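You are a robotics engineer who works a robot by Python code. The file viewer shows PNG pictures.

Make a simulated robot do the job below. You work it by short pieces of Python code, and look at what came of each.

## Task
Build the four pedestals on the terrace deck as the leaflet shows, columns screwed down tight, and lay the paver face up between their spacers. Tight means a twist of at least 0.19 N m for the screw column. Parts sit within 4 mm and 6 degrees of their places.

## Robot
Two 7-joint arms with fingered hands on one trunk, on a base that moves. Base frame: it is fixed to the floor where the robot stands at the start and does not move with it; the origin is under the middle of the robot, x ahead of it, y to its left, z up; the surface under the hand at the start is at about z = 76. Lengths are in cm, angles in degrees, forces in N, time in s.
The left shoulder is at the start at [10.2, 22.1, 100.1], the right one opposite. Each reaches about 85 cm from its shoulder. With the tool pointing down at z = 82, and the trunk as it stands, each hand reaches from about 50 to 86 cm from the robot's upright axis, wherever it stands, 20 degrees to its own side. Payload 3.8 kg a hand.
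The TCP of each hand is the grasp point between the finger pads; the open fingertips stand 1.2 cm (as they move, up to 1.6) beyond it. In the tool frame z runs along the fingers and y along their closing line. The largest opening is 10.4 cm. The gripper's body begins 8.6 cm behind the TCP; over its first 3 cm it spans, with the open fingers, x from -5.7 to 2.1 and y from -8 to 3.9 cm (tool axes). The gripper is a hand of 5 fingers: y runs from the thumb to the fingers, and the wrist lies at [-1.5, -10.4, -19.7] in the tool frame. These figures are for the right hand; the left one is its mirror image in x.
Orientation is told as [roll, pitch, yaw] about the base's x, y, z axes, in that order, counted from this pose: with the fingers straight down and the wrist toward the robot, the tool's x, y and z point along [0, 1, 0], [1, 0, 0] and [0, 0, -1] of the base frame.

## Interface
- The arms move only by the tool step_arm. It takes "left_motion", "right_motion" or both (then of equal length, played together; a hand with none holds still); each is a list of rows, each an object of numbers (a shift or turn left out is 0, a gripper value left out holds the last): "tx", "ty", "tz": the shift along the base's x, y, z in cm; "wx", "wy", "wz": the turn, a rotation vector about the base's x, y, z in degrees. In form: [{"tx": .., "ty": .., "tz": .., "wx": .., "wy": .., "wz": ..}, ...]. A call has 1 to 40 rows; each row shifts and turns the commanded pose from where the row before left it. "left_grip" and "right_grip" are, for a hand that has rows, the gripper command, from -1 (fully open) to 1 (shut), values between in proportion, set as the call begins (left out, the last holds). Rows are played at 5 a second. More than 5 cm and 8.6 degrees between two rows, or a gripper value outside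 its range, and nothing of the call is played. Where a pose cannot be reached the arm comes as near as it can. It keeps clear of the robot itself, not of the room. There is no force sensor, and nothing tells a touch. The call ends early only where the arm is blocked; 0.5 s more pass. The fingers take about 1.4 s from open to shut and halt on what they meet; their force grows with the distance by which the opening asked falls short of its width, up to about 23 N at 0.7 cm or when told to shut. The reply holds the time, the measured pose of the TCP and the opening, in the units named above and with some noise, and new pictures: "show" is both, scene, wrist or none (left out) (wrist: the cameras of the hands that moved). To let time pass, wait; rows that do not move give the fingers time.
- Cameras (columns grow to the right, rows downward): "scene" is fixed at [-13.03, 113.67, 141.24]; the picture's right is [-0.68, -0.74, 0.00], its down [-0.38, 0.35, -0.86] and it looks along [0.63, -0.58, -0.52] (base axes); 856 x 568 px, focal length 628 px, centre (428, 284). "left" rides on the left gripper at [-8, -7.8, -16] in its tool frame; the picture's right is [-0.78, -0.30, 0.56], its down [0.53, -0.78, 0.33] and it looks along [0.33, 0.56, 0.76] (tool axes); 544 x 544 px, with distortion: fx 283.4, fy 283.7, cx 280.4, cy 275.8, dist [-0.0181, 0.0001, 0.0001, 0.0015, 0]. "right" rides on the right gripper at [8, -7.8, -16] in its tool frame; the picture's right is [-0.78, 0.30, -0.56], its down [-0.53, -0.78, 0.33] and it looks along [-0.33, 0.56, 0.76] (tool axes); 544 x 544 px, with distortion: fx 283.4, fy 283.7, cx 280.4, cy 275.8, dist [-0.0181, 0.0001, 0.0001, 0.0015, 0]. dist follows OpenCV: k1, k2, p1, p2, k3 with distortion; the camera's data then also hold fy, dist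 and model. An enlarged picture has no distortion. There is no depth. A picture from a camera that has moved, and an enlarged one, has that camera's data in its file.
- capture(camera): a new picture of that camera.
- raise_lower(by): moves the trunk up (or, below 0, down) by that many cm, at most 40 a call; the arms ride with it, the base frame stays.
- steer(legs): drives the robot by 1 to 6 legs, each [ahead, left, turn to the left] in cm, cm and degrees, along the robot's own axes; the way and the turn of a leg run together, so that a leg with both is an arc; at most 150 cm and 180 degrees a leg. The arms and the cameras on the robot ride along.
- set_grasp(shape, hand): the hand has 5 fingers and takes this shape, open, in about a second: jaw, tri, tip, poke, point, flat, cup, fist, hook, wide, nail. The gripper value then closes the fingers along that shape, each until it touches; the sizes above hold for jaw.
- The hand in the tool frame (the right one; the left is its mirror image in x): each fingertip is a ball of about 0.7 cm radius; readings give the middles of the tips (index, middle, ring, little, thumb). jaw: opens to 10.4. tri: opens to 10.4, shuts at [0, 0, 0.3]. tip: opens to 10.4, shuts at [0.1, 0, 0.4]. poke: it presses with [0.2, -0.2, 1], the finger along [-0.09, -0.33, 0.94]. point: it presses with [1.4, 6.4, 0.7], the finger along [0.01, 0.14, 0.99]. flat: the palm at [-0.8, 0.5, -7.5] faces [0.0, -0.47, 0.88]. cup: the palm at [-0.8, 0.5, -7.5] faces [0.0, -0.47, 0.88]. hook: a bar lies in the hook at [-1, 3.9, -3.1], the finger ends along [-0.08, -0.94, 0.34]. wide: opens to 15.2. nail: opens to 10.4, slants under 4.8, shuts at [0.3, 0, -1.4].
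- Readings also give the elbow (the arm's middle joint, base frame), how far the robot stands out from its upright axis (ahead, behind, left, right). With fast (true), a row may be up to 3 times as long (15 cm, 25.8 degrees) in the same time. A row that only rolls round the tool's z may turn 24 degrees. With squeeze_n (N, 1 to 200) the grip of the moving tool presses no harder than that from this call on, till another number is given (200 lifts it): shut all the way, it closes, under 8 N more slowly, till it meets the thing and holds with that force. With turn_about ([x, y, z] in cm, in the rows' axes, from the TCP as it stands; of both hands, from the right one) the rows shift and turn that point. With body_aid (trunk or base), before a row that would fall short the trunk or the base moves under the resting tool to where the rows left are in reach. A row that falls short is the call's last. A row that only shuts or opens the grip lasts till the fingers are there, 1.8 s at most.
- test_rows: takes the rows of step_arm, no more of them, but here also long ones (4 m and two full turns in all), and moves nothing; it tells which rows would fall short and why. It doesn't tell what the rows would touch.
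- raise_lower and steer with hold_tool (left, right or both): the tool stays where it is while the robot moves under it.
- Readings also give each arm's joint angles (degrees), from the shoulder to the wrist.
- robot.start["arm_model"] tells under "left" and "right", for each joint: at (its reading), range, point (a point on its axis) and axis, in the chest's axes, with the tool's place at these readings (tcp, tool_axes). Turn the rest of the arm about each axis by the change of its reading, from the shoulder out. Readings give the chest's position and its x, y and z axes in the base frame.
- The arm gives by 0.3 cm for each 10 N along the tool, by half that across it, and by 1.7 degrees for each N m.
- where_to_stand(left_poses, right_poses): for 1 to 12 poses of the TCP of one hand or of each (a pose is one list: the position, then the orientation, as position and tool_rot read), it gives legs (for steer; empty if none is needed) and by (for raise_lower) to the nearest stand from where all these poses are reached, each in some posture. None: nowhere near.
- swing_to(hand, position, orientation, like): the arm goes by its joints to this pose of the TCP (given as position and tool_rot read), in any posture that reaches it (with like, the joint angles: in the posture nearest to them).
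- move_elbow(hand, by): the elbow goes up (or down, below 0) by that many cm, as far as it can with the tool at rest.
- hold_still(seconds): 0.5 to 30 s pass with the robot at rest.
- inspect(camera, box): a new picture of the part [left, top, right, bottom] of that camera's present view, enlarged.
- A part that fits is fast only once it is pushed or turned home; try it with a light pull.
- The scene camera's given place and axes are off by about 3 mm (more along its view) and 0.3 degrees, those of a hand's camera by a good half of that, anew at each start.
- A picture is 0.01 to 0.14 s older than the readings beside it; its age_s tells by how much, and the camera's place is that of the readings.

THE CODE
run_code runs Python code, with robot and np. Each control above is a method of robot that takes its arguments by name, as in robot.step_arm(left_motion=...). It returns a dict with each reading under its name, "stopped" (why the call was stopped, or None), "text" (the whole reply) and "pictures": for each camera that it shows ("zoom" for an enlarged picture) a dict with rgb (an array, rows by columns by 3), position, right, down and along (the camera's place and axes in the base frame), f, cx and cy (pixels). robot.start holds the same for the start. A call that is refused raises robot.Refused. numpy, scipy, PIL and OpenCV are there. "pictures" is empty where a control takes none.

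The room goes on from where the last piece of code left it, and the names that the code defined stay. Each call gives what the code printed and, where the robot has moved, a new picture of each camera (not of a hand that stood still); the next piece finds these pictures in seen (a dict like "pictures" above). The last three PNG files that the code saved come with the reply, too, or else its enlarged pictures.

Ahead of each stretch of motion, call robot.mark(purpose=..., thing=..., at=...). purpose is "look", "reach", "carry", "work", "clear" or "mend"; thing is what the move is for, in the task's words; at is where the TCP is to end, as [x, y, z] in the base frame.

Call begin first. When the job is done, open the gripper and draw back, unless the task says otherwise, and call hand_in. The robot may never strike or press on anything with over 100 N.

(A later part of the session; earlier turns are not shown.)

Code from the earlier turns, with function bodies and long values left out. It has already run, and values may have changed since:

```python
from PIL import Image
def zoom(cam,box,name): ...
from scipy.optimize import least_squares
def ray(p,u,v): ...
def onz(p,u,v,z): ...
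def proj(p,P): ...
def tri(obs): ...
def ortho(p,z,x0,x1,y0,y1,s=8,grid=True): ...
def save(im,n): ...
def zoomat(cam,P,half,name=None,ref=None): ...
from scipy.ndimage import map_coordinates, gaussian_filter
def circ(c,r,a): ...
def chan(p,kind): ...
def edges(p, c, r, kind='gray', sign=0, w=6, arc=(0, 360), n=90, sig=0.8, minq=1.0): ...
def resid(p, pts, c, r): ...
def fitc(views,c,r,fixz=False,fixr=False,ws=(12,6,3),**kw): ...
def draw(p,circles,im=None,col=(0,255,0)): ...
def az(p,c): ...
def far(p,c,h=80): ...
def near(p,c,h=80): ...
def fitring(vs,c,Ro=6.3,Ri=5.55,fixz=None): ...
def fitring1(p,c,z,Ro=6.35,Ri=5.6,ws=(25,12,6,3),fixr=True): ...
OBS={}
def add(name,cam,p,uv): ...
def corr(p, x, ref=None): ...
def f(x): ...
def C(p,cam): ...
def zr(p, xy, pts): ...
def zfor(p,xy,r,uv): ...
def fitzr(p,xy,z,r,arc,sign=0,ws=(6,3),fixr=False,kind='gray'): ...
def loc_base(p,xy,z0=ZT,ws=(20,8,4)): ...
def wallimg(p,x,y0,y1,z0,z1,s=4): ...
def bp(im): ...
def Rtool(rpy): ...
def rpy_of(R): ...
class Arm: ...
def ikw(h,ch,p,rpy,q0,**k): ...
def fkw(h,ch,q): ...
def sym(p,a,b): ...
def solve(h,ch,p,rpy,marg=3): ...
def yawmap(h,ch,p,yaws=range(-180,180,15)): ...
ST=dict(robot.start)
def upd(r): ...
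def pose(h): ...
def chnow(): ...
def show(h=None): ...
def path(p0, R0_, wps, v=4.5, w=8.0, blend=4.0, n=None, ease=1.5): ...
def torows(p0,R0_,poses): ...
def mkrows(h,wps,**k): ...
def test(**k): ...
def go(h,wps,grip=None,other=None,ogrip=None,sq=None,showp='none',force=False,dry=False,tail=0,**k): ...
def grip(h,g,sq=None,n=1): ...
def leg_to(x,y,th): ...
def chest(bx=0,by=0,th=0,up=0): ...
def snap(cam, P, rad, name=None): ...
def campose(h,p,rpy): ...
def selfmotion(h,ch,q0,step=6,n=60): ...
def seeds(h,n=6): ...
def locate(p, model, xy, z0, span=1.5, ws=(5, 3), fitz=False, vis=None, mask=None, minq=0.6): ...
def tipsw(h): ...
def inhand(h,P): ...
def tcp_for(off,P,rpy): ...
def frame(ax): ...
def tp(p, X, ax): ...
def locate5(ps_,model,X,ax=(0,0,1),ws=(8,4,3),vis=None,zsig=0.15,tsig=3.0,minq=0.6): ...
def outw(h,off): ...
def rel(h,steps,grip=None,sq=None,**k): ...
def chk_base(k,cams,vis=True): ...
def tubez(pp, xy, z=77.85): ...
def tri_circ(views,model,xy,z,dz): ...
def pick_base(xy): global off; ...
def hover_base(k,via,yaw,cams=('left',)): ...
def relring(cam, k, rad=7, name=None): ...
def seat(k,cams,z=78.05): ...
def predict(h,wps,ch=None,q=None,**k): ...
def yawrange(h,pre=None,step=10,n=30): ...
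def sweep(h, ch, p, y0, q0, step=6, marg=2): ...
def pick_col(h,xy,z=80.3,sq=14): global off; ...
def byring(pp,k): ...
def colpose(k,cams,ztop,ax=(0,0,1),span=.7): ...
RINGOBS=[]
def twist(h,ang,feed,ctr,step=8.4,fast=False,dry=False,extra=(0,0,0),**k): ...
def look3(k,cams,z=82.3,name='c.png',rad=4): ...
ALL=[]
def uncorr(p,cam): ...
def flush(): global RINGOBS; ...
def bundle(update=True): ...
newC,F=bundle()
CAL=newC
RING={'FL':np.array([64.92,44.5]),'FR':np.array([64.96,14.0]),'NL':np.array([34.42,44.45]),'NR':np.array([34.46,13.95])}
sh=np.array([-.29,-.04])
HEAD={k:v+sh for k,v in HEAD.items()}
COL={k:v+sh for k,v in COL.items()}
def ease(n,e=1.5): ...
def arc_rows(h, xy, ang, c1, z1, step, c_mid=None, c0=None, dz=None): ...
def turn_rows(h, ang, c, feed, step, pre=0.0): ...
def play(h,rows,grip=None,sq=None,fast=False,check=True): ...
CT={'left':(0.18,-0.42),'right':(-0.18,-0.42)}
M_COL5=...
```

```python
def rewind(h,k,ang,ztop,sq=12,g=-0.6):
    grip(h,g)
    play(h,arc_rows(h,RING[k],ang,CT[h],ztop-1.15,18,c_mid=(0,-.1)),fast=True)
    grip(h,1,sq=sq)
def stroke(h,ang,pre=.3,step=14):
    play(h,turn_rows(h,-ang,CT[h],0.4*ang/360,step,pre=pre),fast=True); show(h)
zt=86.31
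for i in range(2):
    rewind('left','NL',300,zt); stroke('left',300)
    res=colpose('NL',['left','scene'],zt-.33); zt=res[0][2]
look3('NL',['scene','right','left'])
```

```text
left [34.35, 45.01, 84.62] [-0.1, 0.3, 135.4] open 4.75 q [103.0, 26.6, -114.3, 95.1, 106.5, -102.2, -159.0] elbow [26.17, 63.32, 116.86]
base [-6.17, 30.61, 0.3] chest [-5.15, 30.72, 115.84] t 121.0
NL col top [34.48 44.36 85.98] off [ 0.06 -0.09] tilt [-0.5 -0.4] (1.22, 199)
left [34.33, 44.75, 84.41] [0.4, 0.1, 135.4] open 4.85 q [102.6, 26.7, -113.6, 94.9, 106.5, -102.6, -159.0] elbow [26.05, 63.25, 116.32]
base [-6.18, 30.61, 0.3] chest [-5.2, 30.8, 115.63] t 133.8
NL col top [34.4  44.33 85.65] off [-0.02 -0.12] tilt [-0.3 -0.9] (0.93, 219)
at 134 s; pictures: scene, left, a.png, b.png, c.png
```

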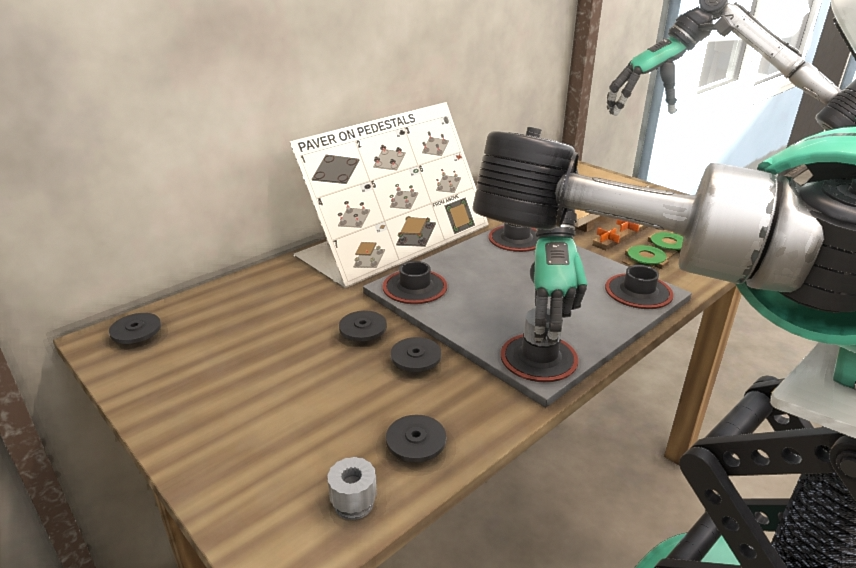

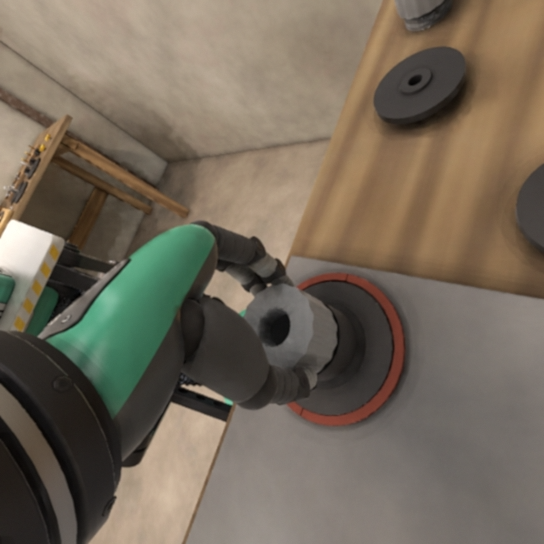

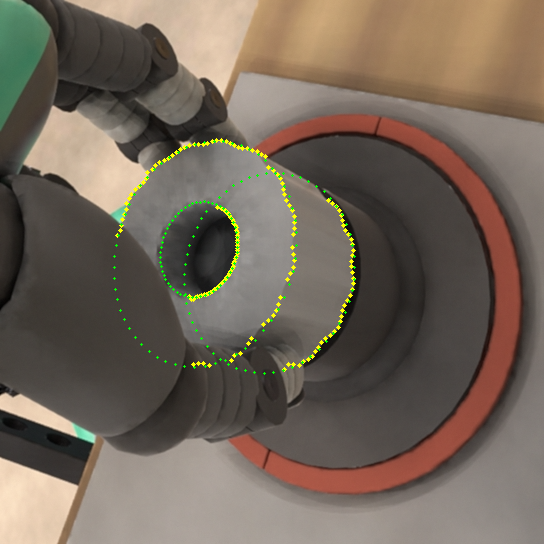

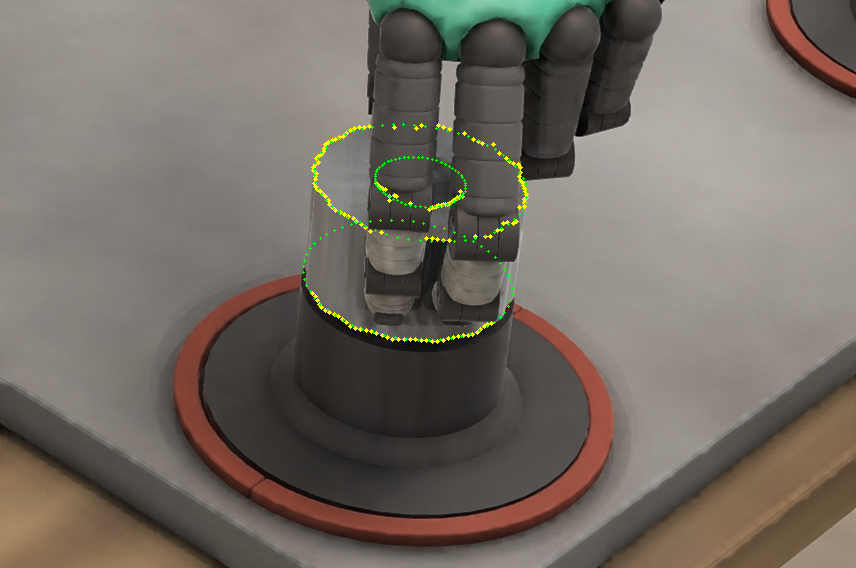

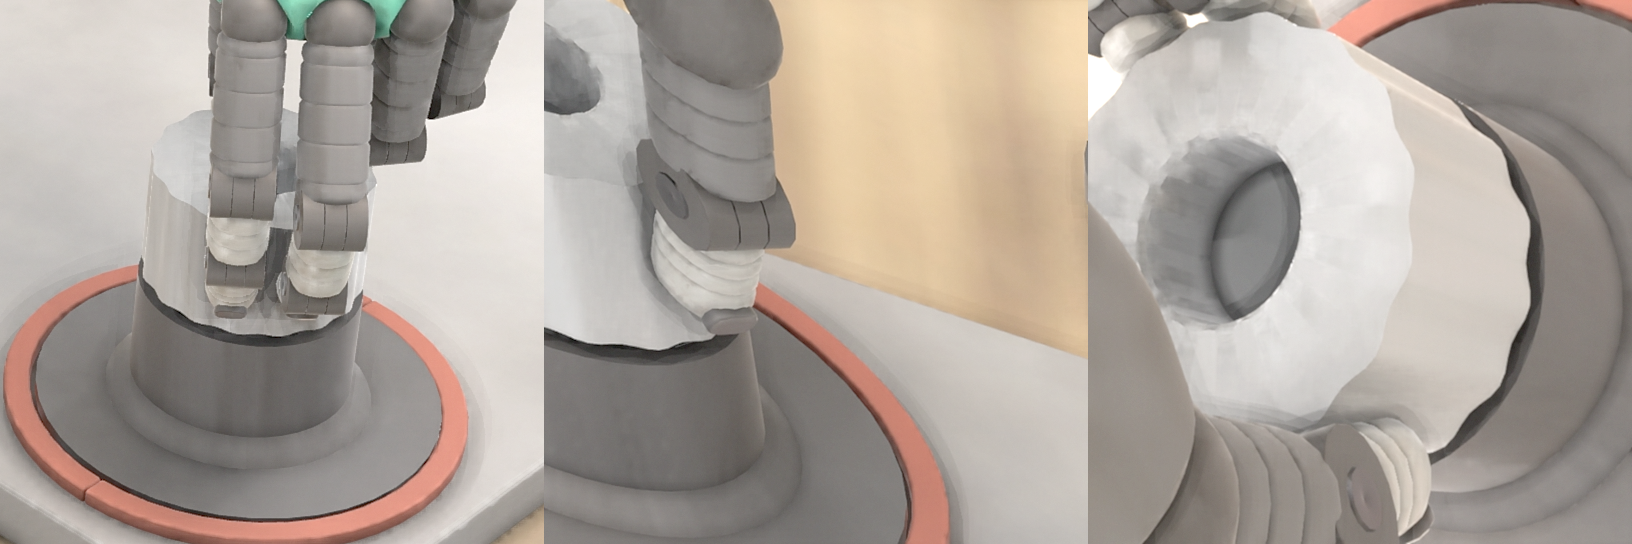

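```python
def flutes(p,c,N=None,arcs=((0,360),)):
    e=np.vstack([edges(p,np.array(c),2.93,'gray',0,7,a,int(a[1]-a[0]),minq=1.0) for a in arcs])
    P=np.array([onz(p,u,v,c[2]) for u,v in e])-c; th=np.arctan2(P[:,1],P[:,0]); r=np.hypot(P[:,0],P[:,1]); out={}
    for n in ([N] if N else range(12,24)):
        A=np.stack([np.ones_like(th),np.cos(th),np.sin(th),np.cos(n*th),np.sin(n*th)],1)
        s=least_squares(lambda x:A@x-r,[2.93,0,0,0,0],loss='cauchy',f_scale=.02)
        out[n]=(round(float(np.hypot(*s.x[3:])),3),round(float(np.degrees(np.arctan2(s.x[4],s.x[3]))/n%(360/n)),1))
    return out
def coltop(cam,k,z):
    p=snap(cam,[*RING[k],z],4.5); c=locate(p,M_COL5[:3],RING[k],z,span=.4)[0]; return p,c
for cam in('left','scene'):
    p,c=coltop(cam,'NL',85.65); print(cam,flutes(p,c))
def unwrap(p,c,r0,r1,nr=40,na=720):
    a=np.radians(np.arange(na)*360/na); R=np.linspace(r0,r1,nr)
    P=np.stack([c[0]+R[:,None]*np.cos(a),c[1]+R[:,None]*np.sin(a),np.full((nr,na),c[2])],-1).reshape(-1,3); uv=proj(p,P)
    return map_coordinates(p['rgb'].astype(float).mean(2),[uv[:,1],uv[:,0]],order=1).reshape(nr,na)
def flange(cam,k,n=4):
    U=[unwrap(snap(cam,[*RING[k],78.3],6.5),[*RING[k],78.3],3.7,5.3) for i in range(n)]; return np.mean(U,0)
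U0={c:flange(c,'NL') for c in('scene','left')}
def vis_u(Us,name):
    save(np.vstack([np.clip((gaussian_filter(u,1.5)-gaussian_filter(u,(10,30)))*25+128,0,255).astype(np.uint8).repeat(3,0).repeat(2,1) for u in Us]),name)
vis_u(list(U0.values()),'a.png')
```

```text
left {12: (0.017, 12.7), 13: (0.014, 13.9), 14: (0.026, 15.1), 15: (0.035, 3.2), 16: (0.05, 9.0), 17: (0.035, 15.5), 18: (0.027, 4.6), 19: (0.01, 10.0), 20: (0.012, 2.1), 21: (0.008, 2.6), 22: (0.007, 2.2), 23: (0.004, 12.8)}
scene {12: (0.027, 2.2), 13: (0.023, 14.1), 14: (0.034, 7.5), 15: (0.034, 6.4), 16: (0.051, 8.5), 17: (0.042, 11.6), 18: (0.033, 16.2), 19: (0.016, 4.1), 20: (0.027, 6.6), 21: (0.033, 6.4), 22: (0.029, 8.8), 23: (0.03, 1.9)}
at 134 s; pictures: a.png
```

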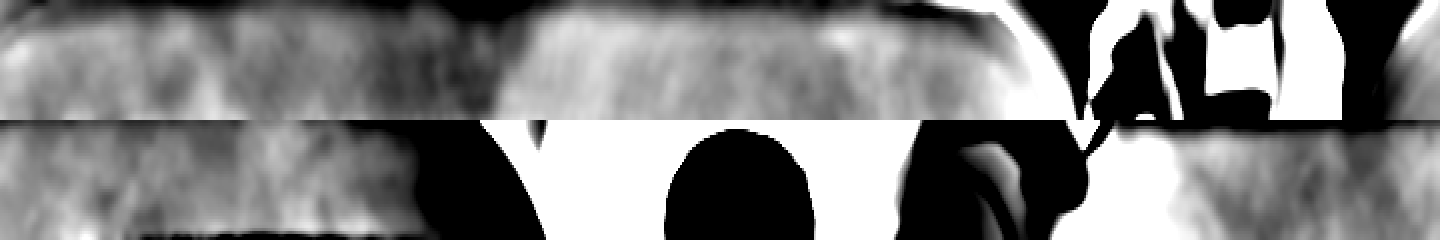

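```python
def phase(h,k,z,cams=None):
    out=[]
    for cam in cams or (h,'scene'):
        p,c=coltop(cam,k,z); a,ph=flutes(p,c,16)[16]; out.append((a,ph))
    y=ST[h+'_tool_rot'][2]
    print('ribs',out,'hand yaw',y,'ribs in hand',round((out[0][1]-y)%22.5,1)); return out[0][1]
rewind('left','NL',300,85.65,sq=14); phase('left','NL',85.65); print(ST['left_fingertips'])
stroke('left',235,pre=.35); res=colpose('NL',['left','scene'],85.4); phase('left','NL',res[0][2]); print(ST['left_fingertips'])
look3('NL',['scene','right','left'])
```

```text
ribs [(0.047, 8.9), (0.048, 8.9)] hand yaw 75.1 ribs in hand 1.3
[[-0.9, 2.58, 0.48], [0.85, 2.95, 0.39], [2.49, -0.69, -5.56], [3.59, -0.77, -6.22], [0.03, -4.0, 0.23]]
left [33.87, 44.68, 84.0] [-0.2, -0.2, -159.5] open 4.56 q [96.7, 40.2, -107.7, 91.7, 123.8, -85.8, -114.7] elbow [22.77, 69.37, 114.28]
base [-6.18, 30.62, 0.3] chest [-5.51, 30.69, 115.81] t 146.3
NL col top [34.57 44.31 85.46] off [ 0.15 -0.14] tilt [-0.1 -0.7] (0.96, 249)
ribs [(0.045, 21.5), (0.052, 21.2)] hand yaw -159.5 ribs in hand 1.0
[[-0.96, 2.52, 0.44], [0.82, 2.81, 0.27], [2.39, -0.4, -6.55], [3.72, -0.6, -6.98], [0.03, -3.78, 0.3]]
at 146 s; pictures: scene, left, a.png, b.png, c.png
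```

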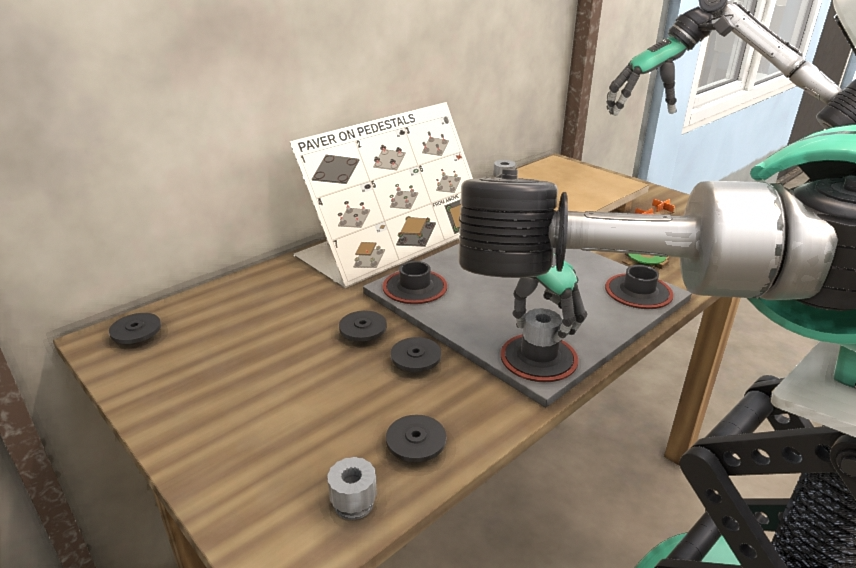

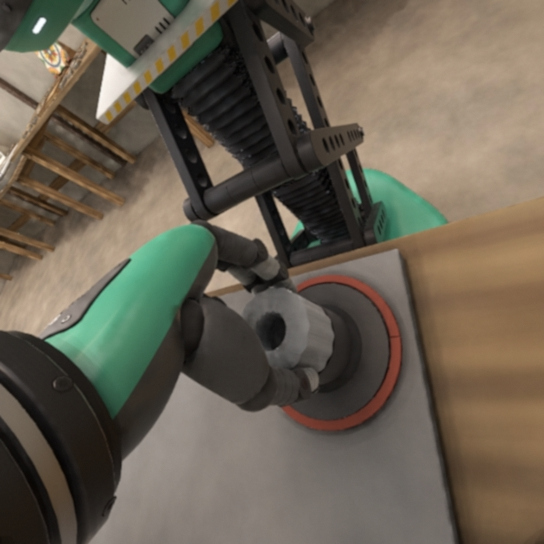

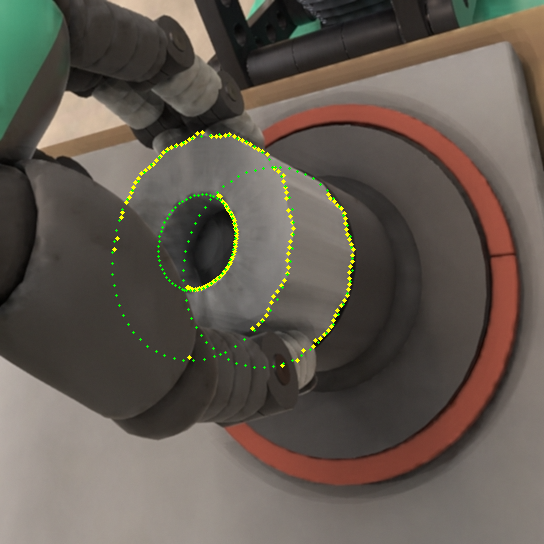

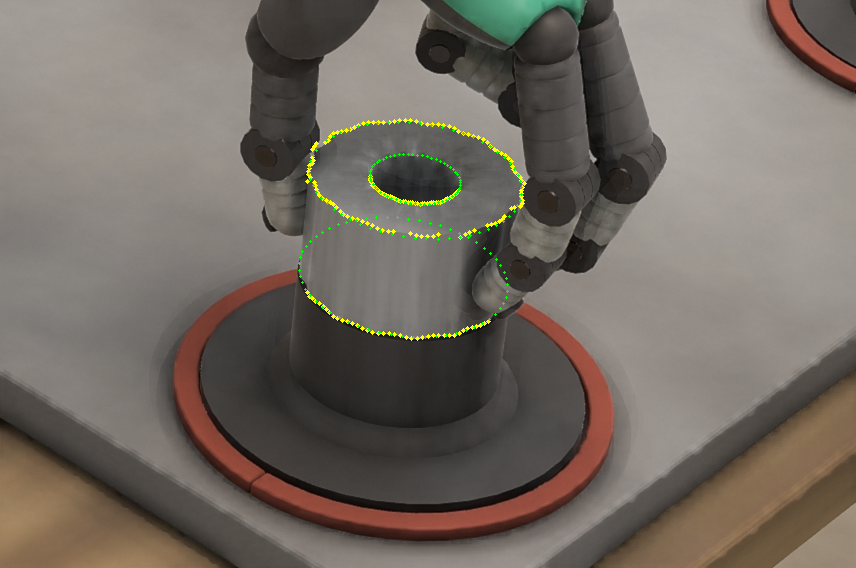

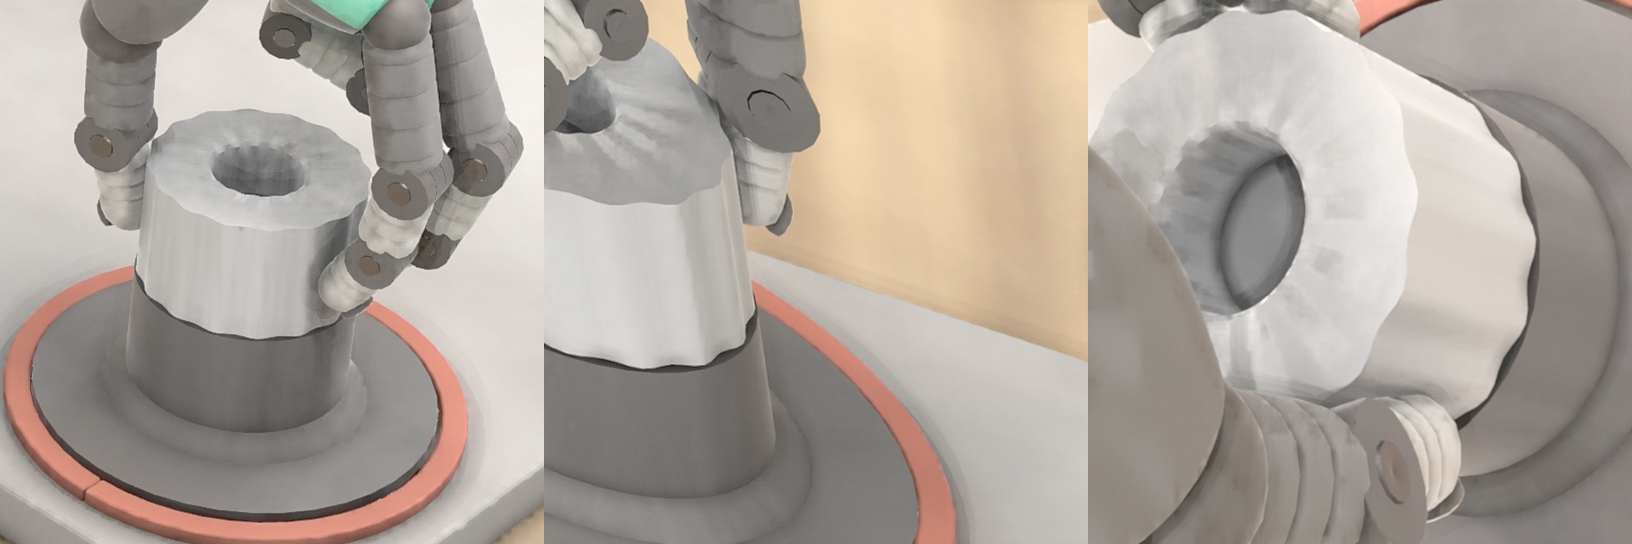

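```python
rows=turn_rows('left',-65,CT['left'],0.07,8,pre=.15)
rows[0]['tx']+=-.1; rows[0]['ty']+=.1
play('left',rows); show('left')
res=colpose('NL',['left','scene'],85.35); phase('left','NL',res[0][2]); print(ST['left_fingertips'])
look3('NL',['scene','right','left'])
U1={c:flange(c,'NL') for c in('scene','left')}
vis_u([U0['scene'],U1['scene'],U0['left'],U1['left']],'a.png')
```

```text
left [34.41, 45.34, 83.86] [-0.1, 0.0, 135.9] open 4.7 q [100.6, 27.2, -112.7, 94.4, 104.6, -103.1, -158.7] elbow [25.82, 63.64, 115.43]
base [-6.17, 30.62, 0.3] chest [-5.34, 30.66, 115.82] t 148.6
NL col top [34.49 44.35 85.34] off [ 0.07 -0.1 ] tilt [-0.1 -1.3] (1.3, 186)
ribs [(0.049, 3.6), (0.05, 3.5)] hand yaw 135.9 ribs in hand 2.7
[[-0.86, 2.55, 0.4], [0.88, 2.81, 0.29], [2.39, -0.4, -6.55], [3.72, -0.6, -6.98], [0.03, -3.78, 0.3]]
at 149 s; pictures: scene, left, b.png, c.png, a.png
```

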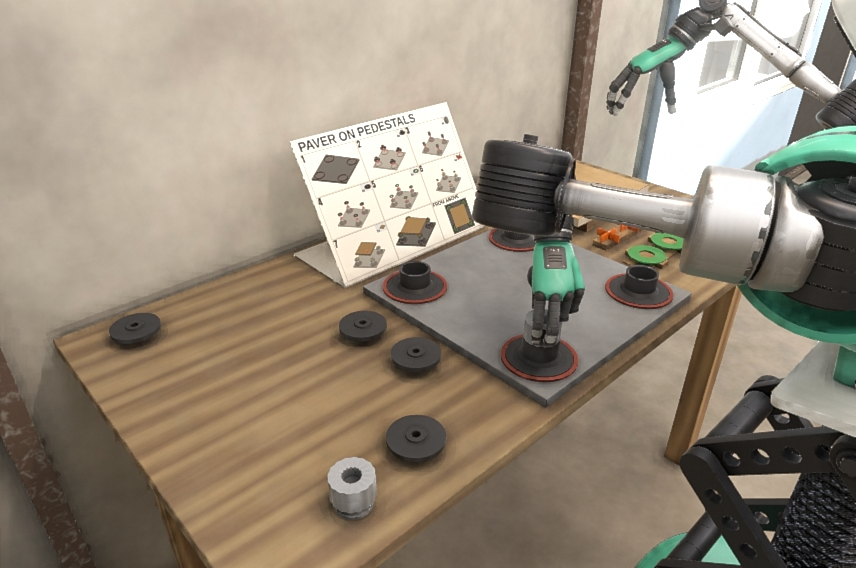

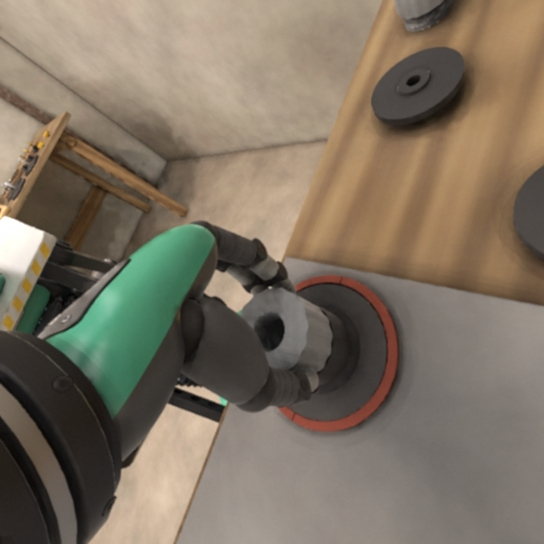

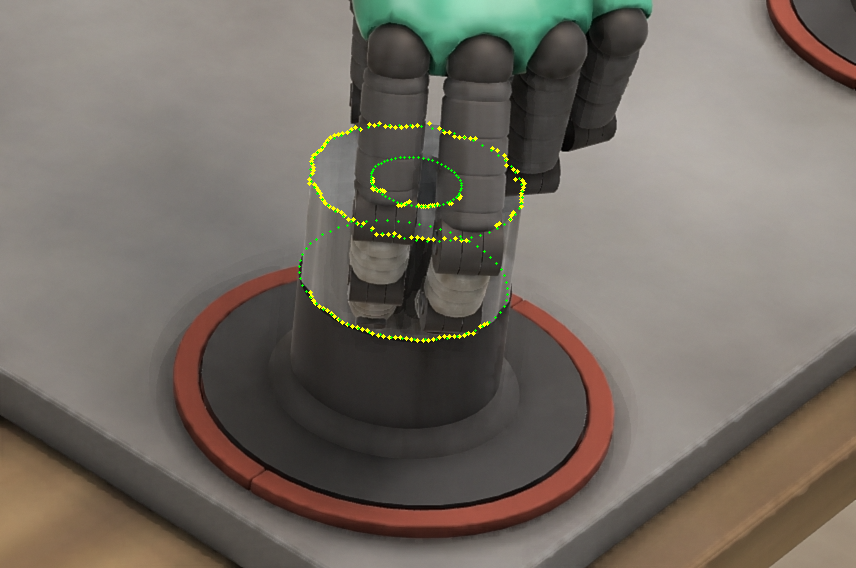

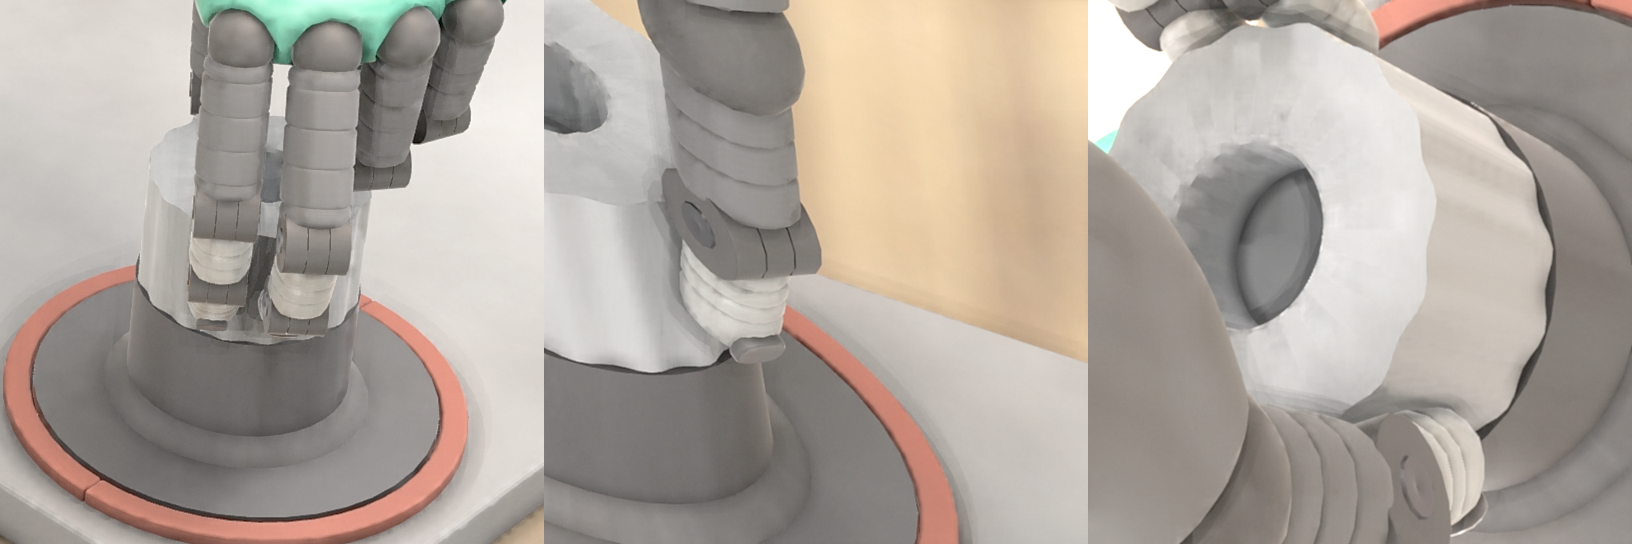

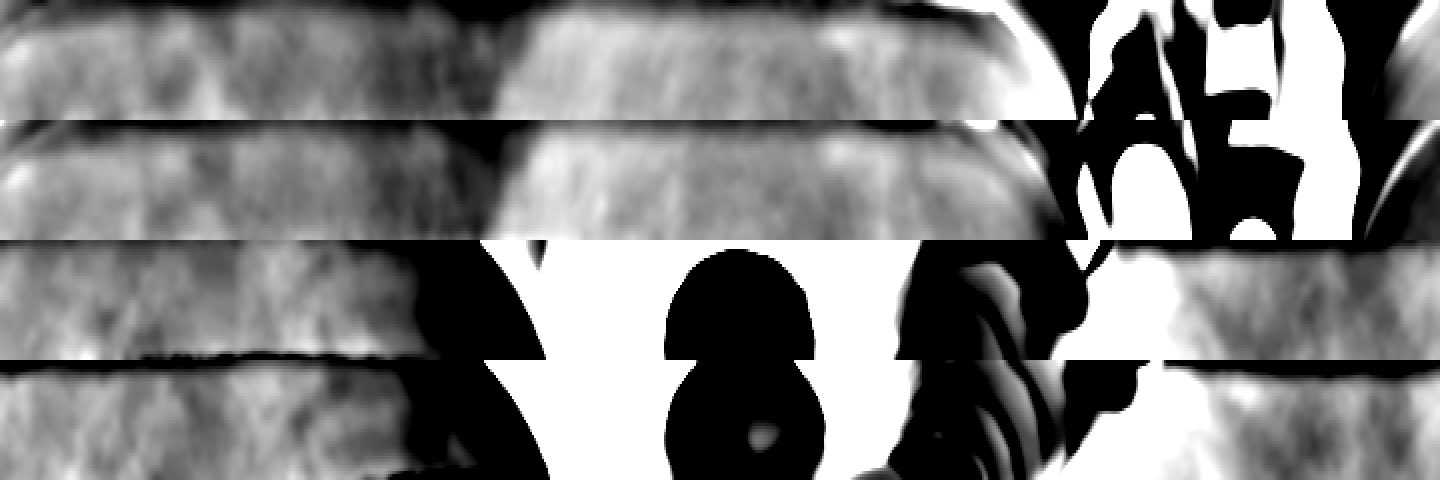

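```python
play('left',turn_rows('left',-12,CT['left'],0.0,6)); show('left')
res=colpose('NL',['left','scene'],85.3); phase('left','NL',res[0][2]); print(ST['left_fingertips'])
U2={c:flange(c,'NL') for c in('scene','left')}
vis_u([U0['scene'],U1['scene'],U2['scene'],U1['left'],U2['left']],'a.png')
```

```text
left [34.48, 45.24, 83.82] [-0.4, 0.0, 123.8] open 4.69 q [102.9, 26.2, -114.7, 98.2, 100.1, -103.1, -166.1] elbow [26.07, 63.25, 116.19]
base [-6.18, 30.61, 0.3] chest [-5.21, 30.58, 115.7] t 149.8
NL col top [34.46 44.34 85.35] off [ 0.04 -0.11] tilt [0.6 1. ] (1.06, 183)
ribs [(0.049, 14.2), (0.039, 22.2)] hand yaw 123.8 ribs in hand 2.9
[[-0.87, 2.46, 0.45], [0.89, 2.68, 0.24], [2.39, -0.4, -6.55], [3.72, -0.6, -6.98], [0.01, -3.84, 0.31]]
at 150 s; pictures: scene, left, b.png, a.png
```

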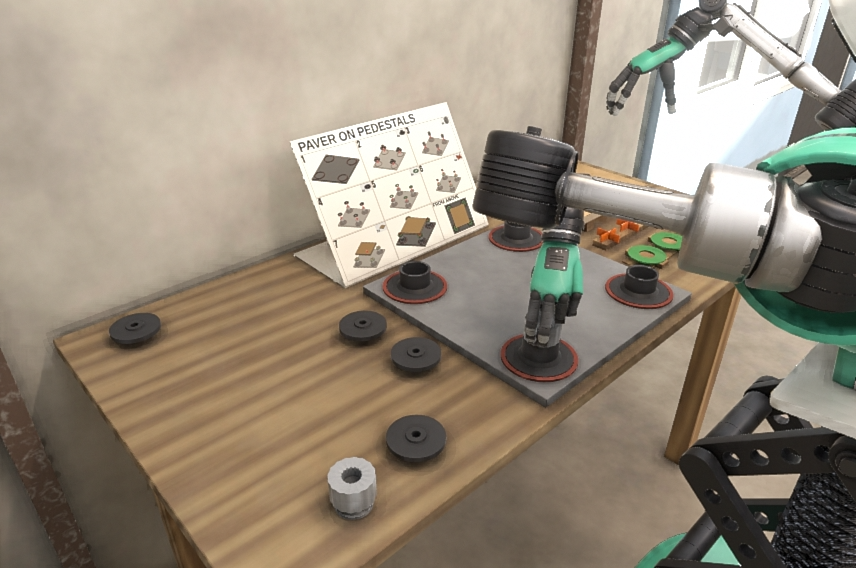

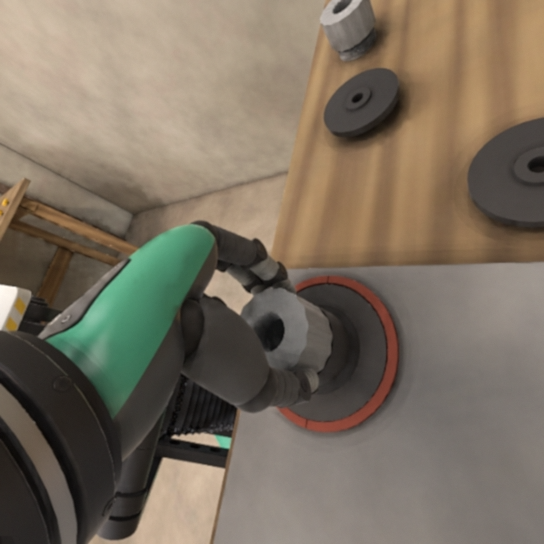

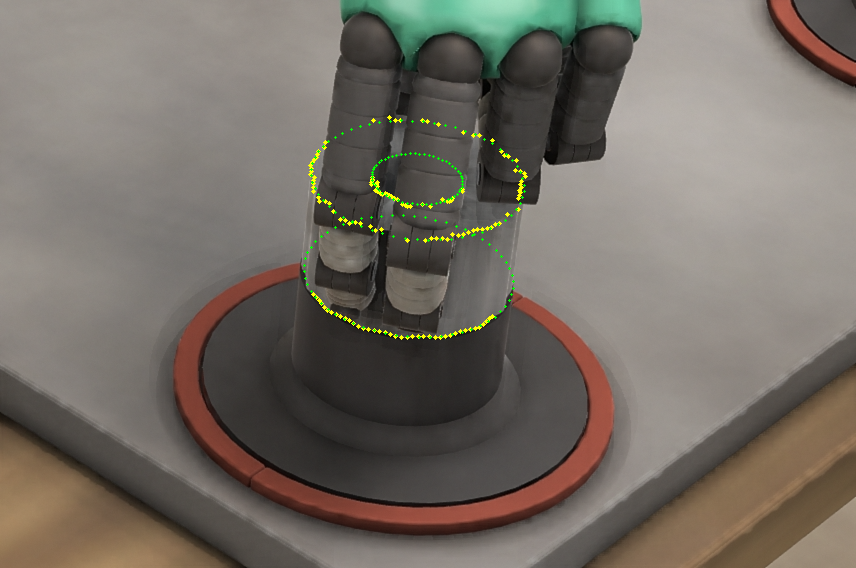

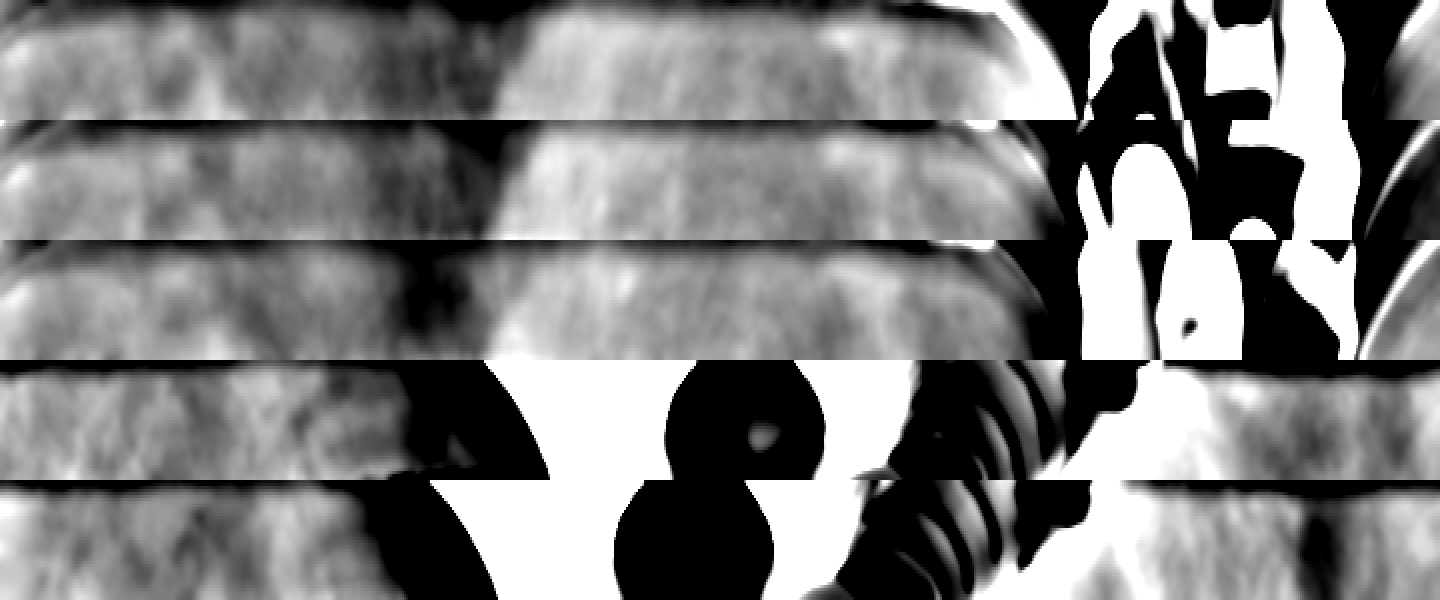

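```python
grip('left',-0.6); res=colpose('NL',['left','scene'],85.3); phase('left','NL',85.3)
play('left',arc_rows('left',RING['NL'],150,CT['left'],85.3-1.15,18,c_mid=(0,-.1)),fast=True)
res=colpose('NL',['left','scene'],85.3); phase('left','NL',85.3); look3('NL',['scene','right','left'],name='d.png')
grip('left',1,sq=14); show('left'); phase('left','NL',85.3); print(ST['left_fingertips'])
U3={c:flange(c,'NL') for c in('scene','left')}
play('left',turn_rows('left',-57,CT['left'],0.04,8,pre=.45)); show('left')
res=colpose('NL',['left','scene'],85.3); phase('left','NL',85.3); print(ST['left_fingertips'])
U4={c:flange(c,'NL') for c in('scene','left')}
vis_u([U0['scene'],U2['scene'],U3['scene'],U4['scene']],'a.png')
look3('NL',['scene','right','left'])
Image.open('d.png').save('b.png')
```

```text
NL col top [34.44 44.36 85.38] off [ 0.02 -0.09] tilt [-0.   0.4] (1.04, 180)
ribs [(0.05, 14.2), (0.026, 1.0)] hand yaw 123.4 ribs in hand 3.3
NL col top [34.51 44.31 85.09] off [ 0.09 -0.14] tilt [-0.1 -0.1] (0.87, 155)
ribs [(0.051, 14.1), (0.033, 3.7)] hand yaw -86.8 ribs in hand 10.9
left [34.13, 43.93, 84.18] [0.0, 0.3, -87.0] open 5.33 q [102.2, 62.8, -114.4, 115.7, 111.8, -42.4, -50.1] elbow [14.66, 77.42, 115.13]
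base [-6.18, 30.61, 0.3] chest [-5.24, 30.58, 115.69] t 155.8
ribs [(0.051, 14.5), (0.055, 0.7)] hand yaw -87.0 ribs in hand 11.5
[[-0.79, 2.64, 0.39], [0.83, 2.94, 0.41], [2.53, -0.67, -5.53], [3.63, -0.78, -6.16], [0.0, -4.17, 0.32]]
left [33.87, 44.31, 84.03] [0.2, 0.3, -143.6] open 4.8 q [96.1, 45.6, -106.8, 95.8, 124.8, -77.3, -103.1] elbow [21.19, 71.79, 113.87]
base [-6.18, 30.62, 0.3] chest [-5.38, 30.73, 115.92] t 158.1
NL col top [34.49 44.4  85.41] off [ 0.07 -0.05] tilt [-0.1  0. ] (0.77, 258)
ribs [(0.051, 5.4), (0.051, 5.0)] hand yaw -143.6 ribs in hand 14.0
[[-0.79, 2.53, 0.42], [0.88, 2.64, 0.41], [2.5, -0.42, -6.56], [3.74, -0.54, -7.08], [-0.16, -3.97, 0.22]]
at 158 s; pictures: scene, left, a.png, c.png, b.png
```

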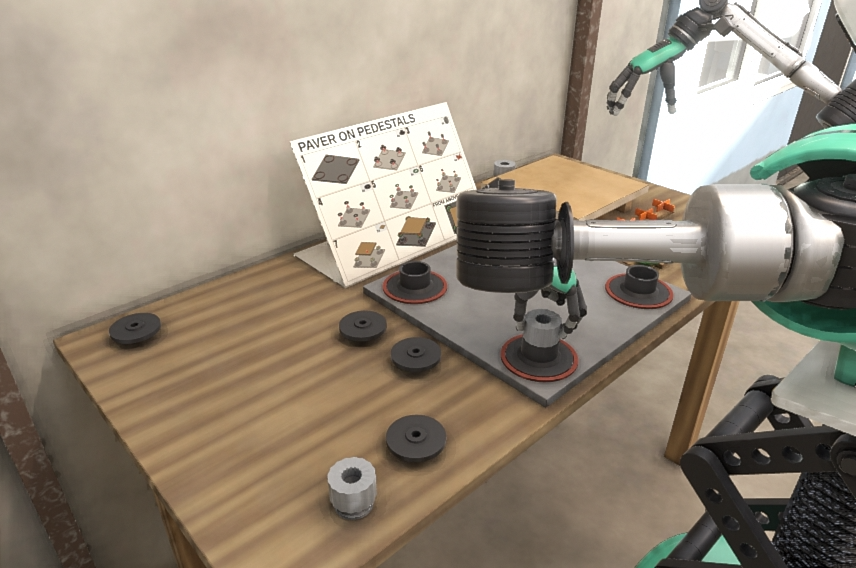

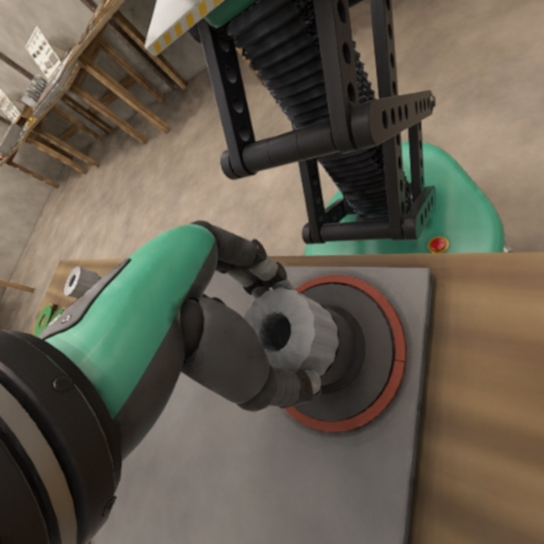

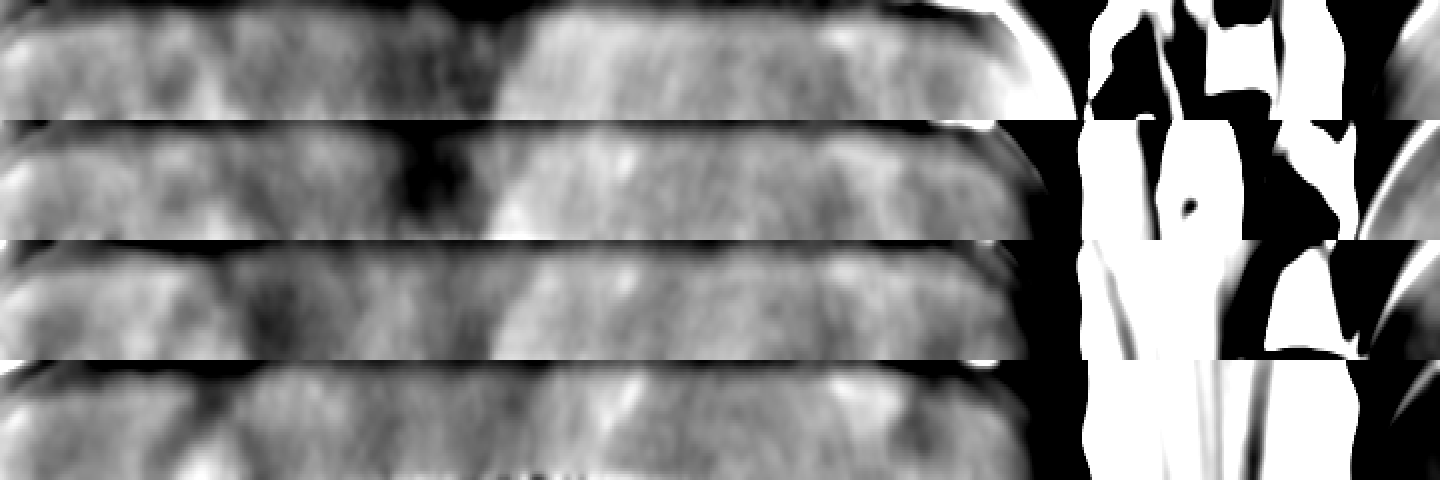

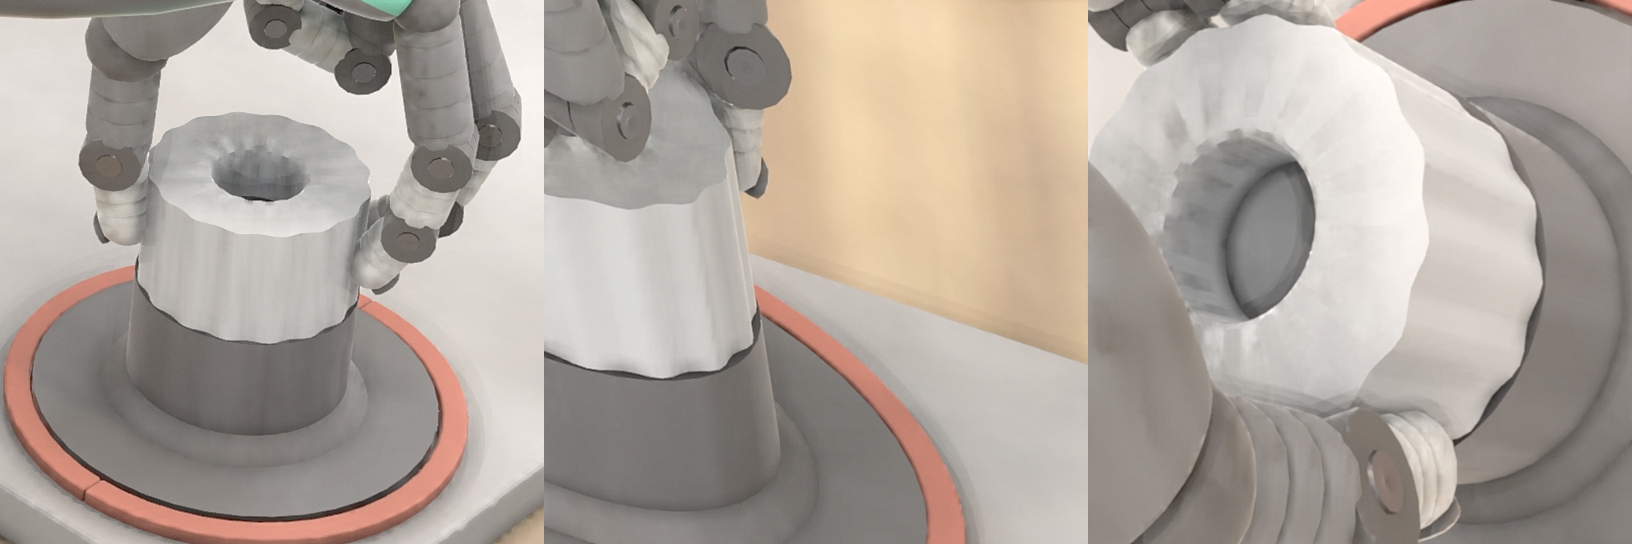

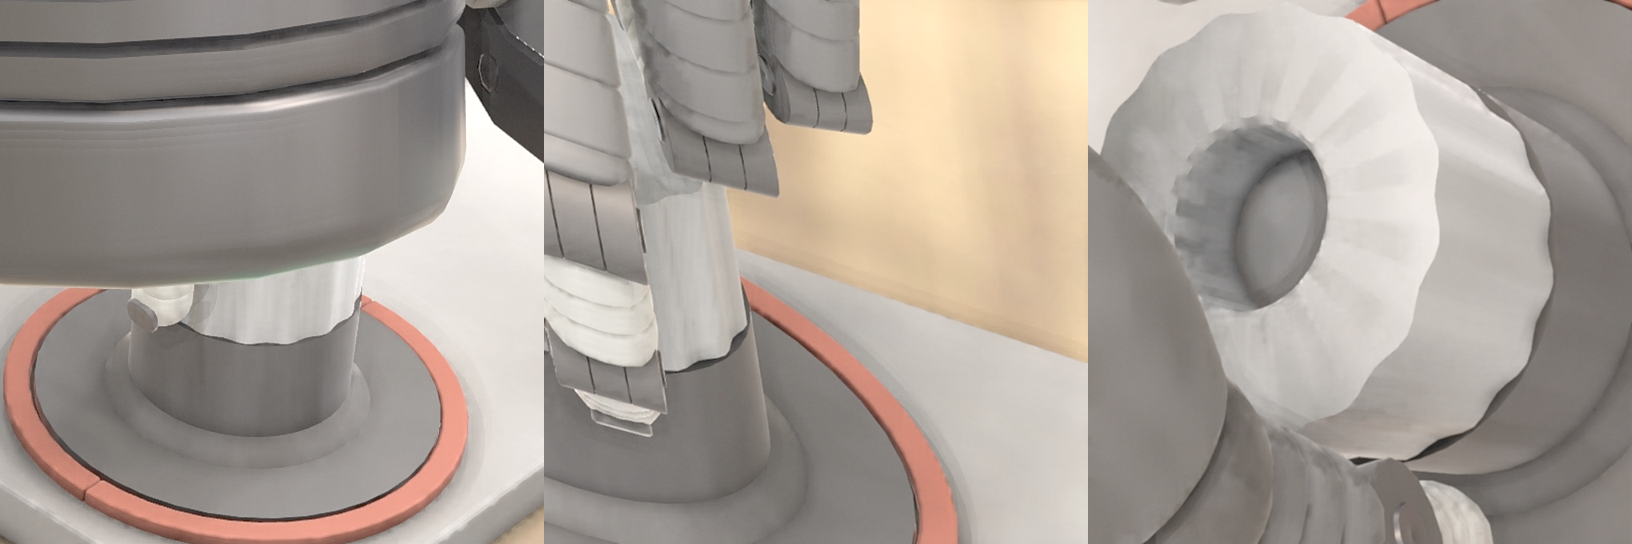

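```python
for i in range(2):
    play('left',turn_rows('left',-7,CT['left'],0.0,7)); show('left'); phase('left','NL',85.35); print(ST['left_fingertips'])
```

```text
left [33.88, 44.35, 84.01] [0.4, 0.3, -150.3] open 4.75 q [96.9, 43.4, -107.7, 94.4, 124.8, -80.3, -108.0] elbow [22.05, 70.59, 114.02]
base [-6.18, 30.62, 0.3] chest [-5.45, 30.73, 115.84] t 159.0
ribs [(0.048, 0.4), (0.05, 0.4)] hand yaw -150.3 ribs in hand 15.7
[[-0.79, 2.53, 0.42], [0.88, 2.64, 0.41], [2.5, -0.42, -6.56], [3.74, -0.54, -7.08], [-0.16, -3.96, 0.29]]
left [33.83, 44.39, 84.02] [0.1, 0.2, -157.1] open 4.75 q [96.6, 41.2, -107.3, 92.8, 123.8, -84.2, -112.8] elbow [22.61, 69.96, 114.15]
base [-6.18, 30.62, 0.3] chest [-5.47, 30.76, 115.85] t 159.8
ribs [(0.049, 15.6), (0.05, 15.4)] hand yaw -157.1 ribs in hand 15.2
[[-0.79, 2.53, 0.42], [0.88, 2.64, 0.41], [2.5, -0.42, -6.56], [3.74, -0.54, -7.08], [-0.05, -3.97, 0.38]]
at 160 s; pictures: scene, left, 650_zoom.png, 654_zoom.png, 656_zoom.png
```

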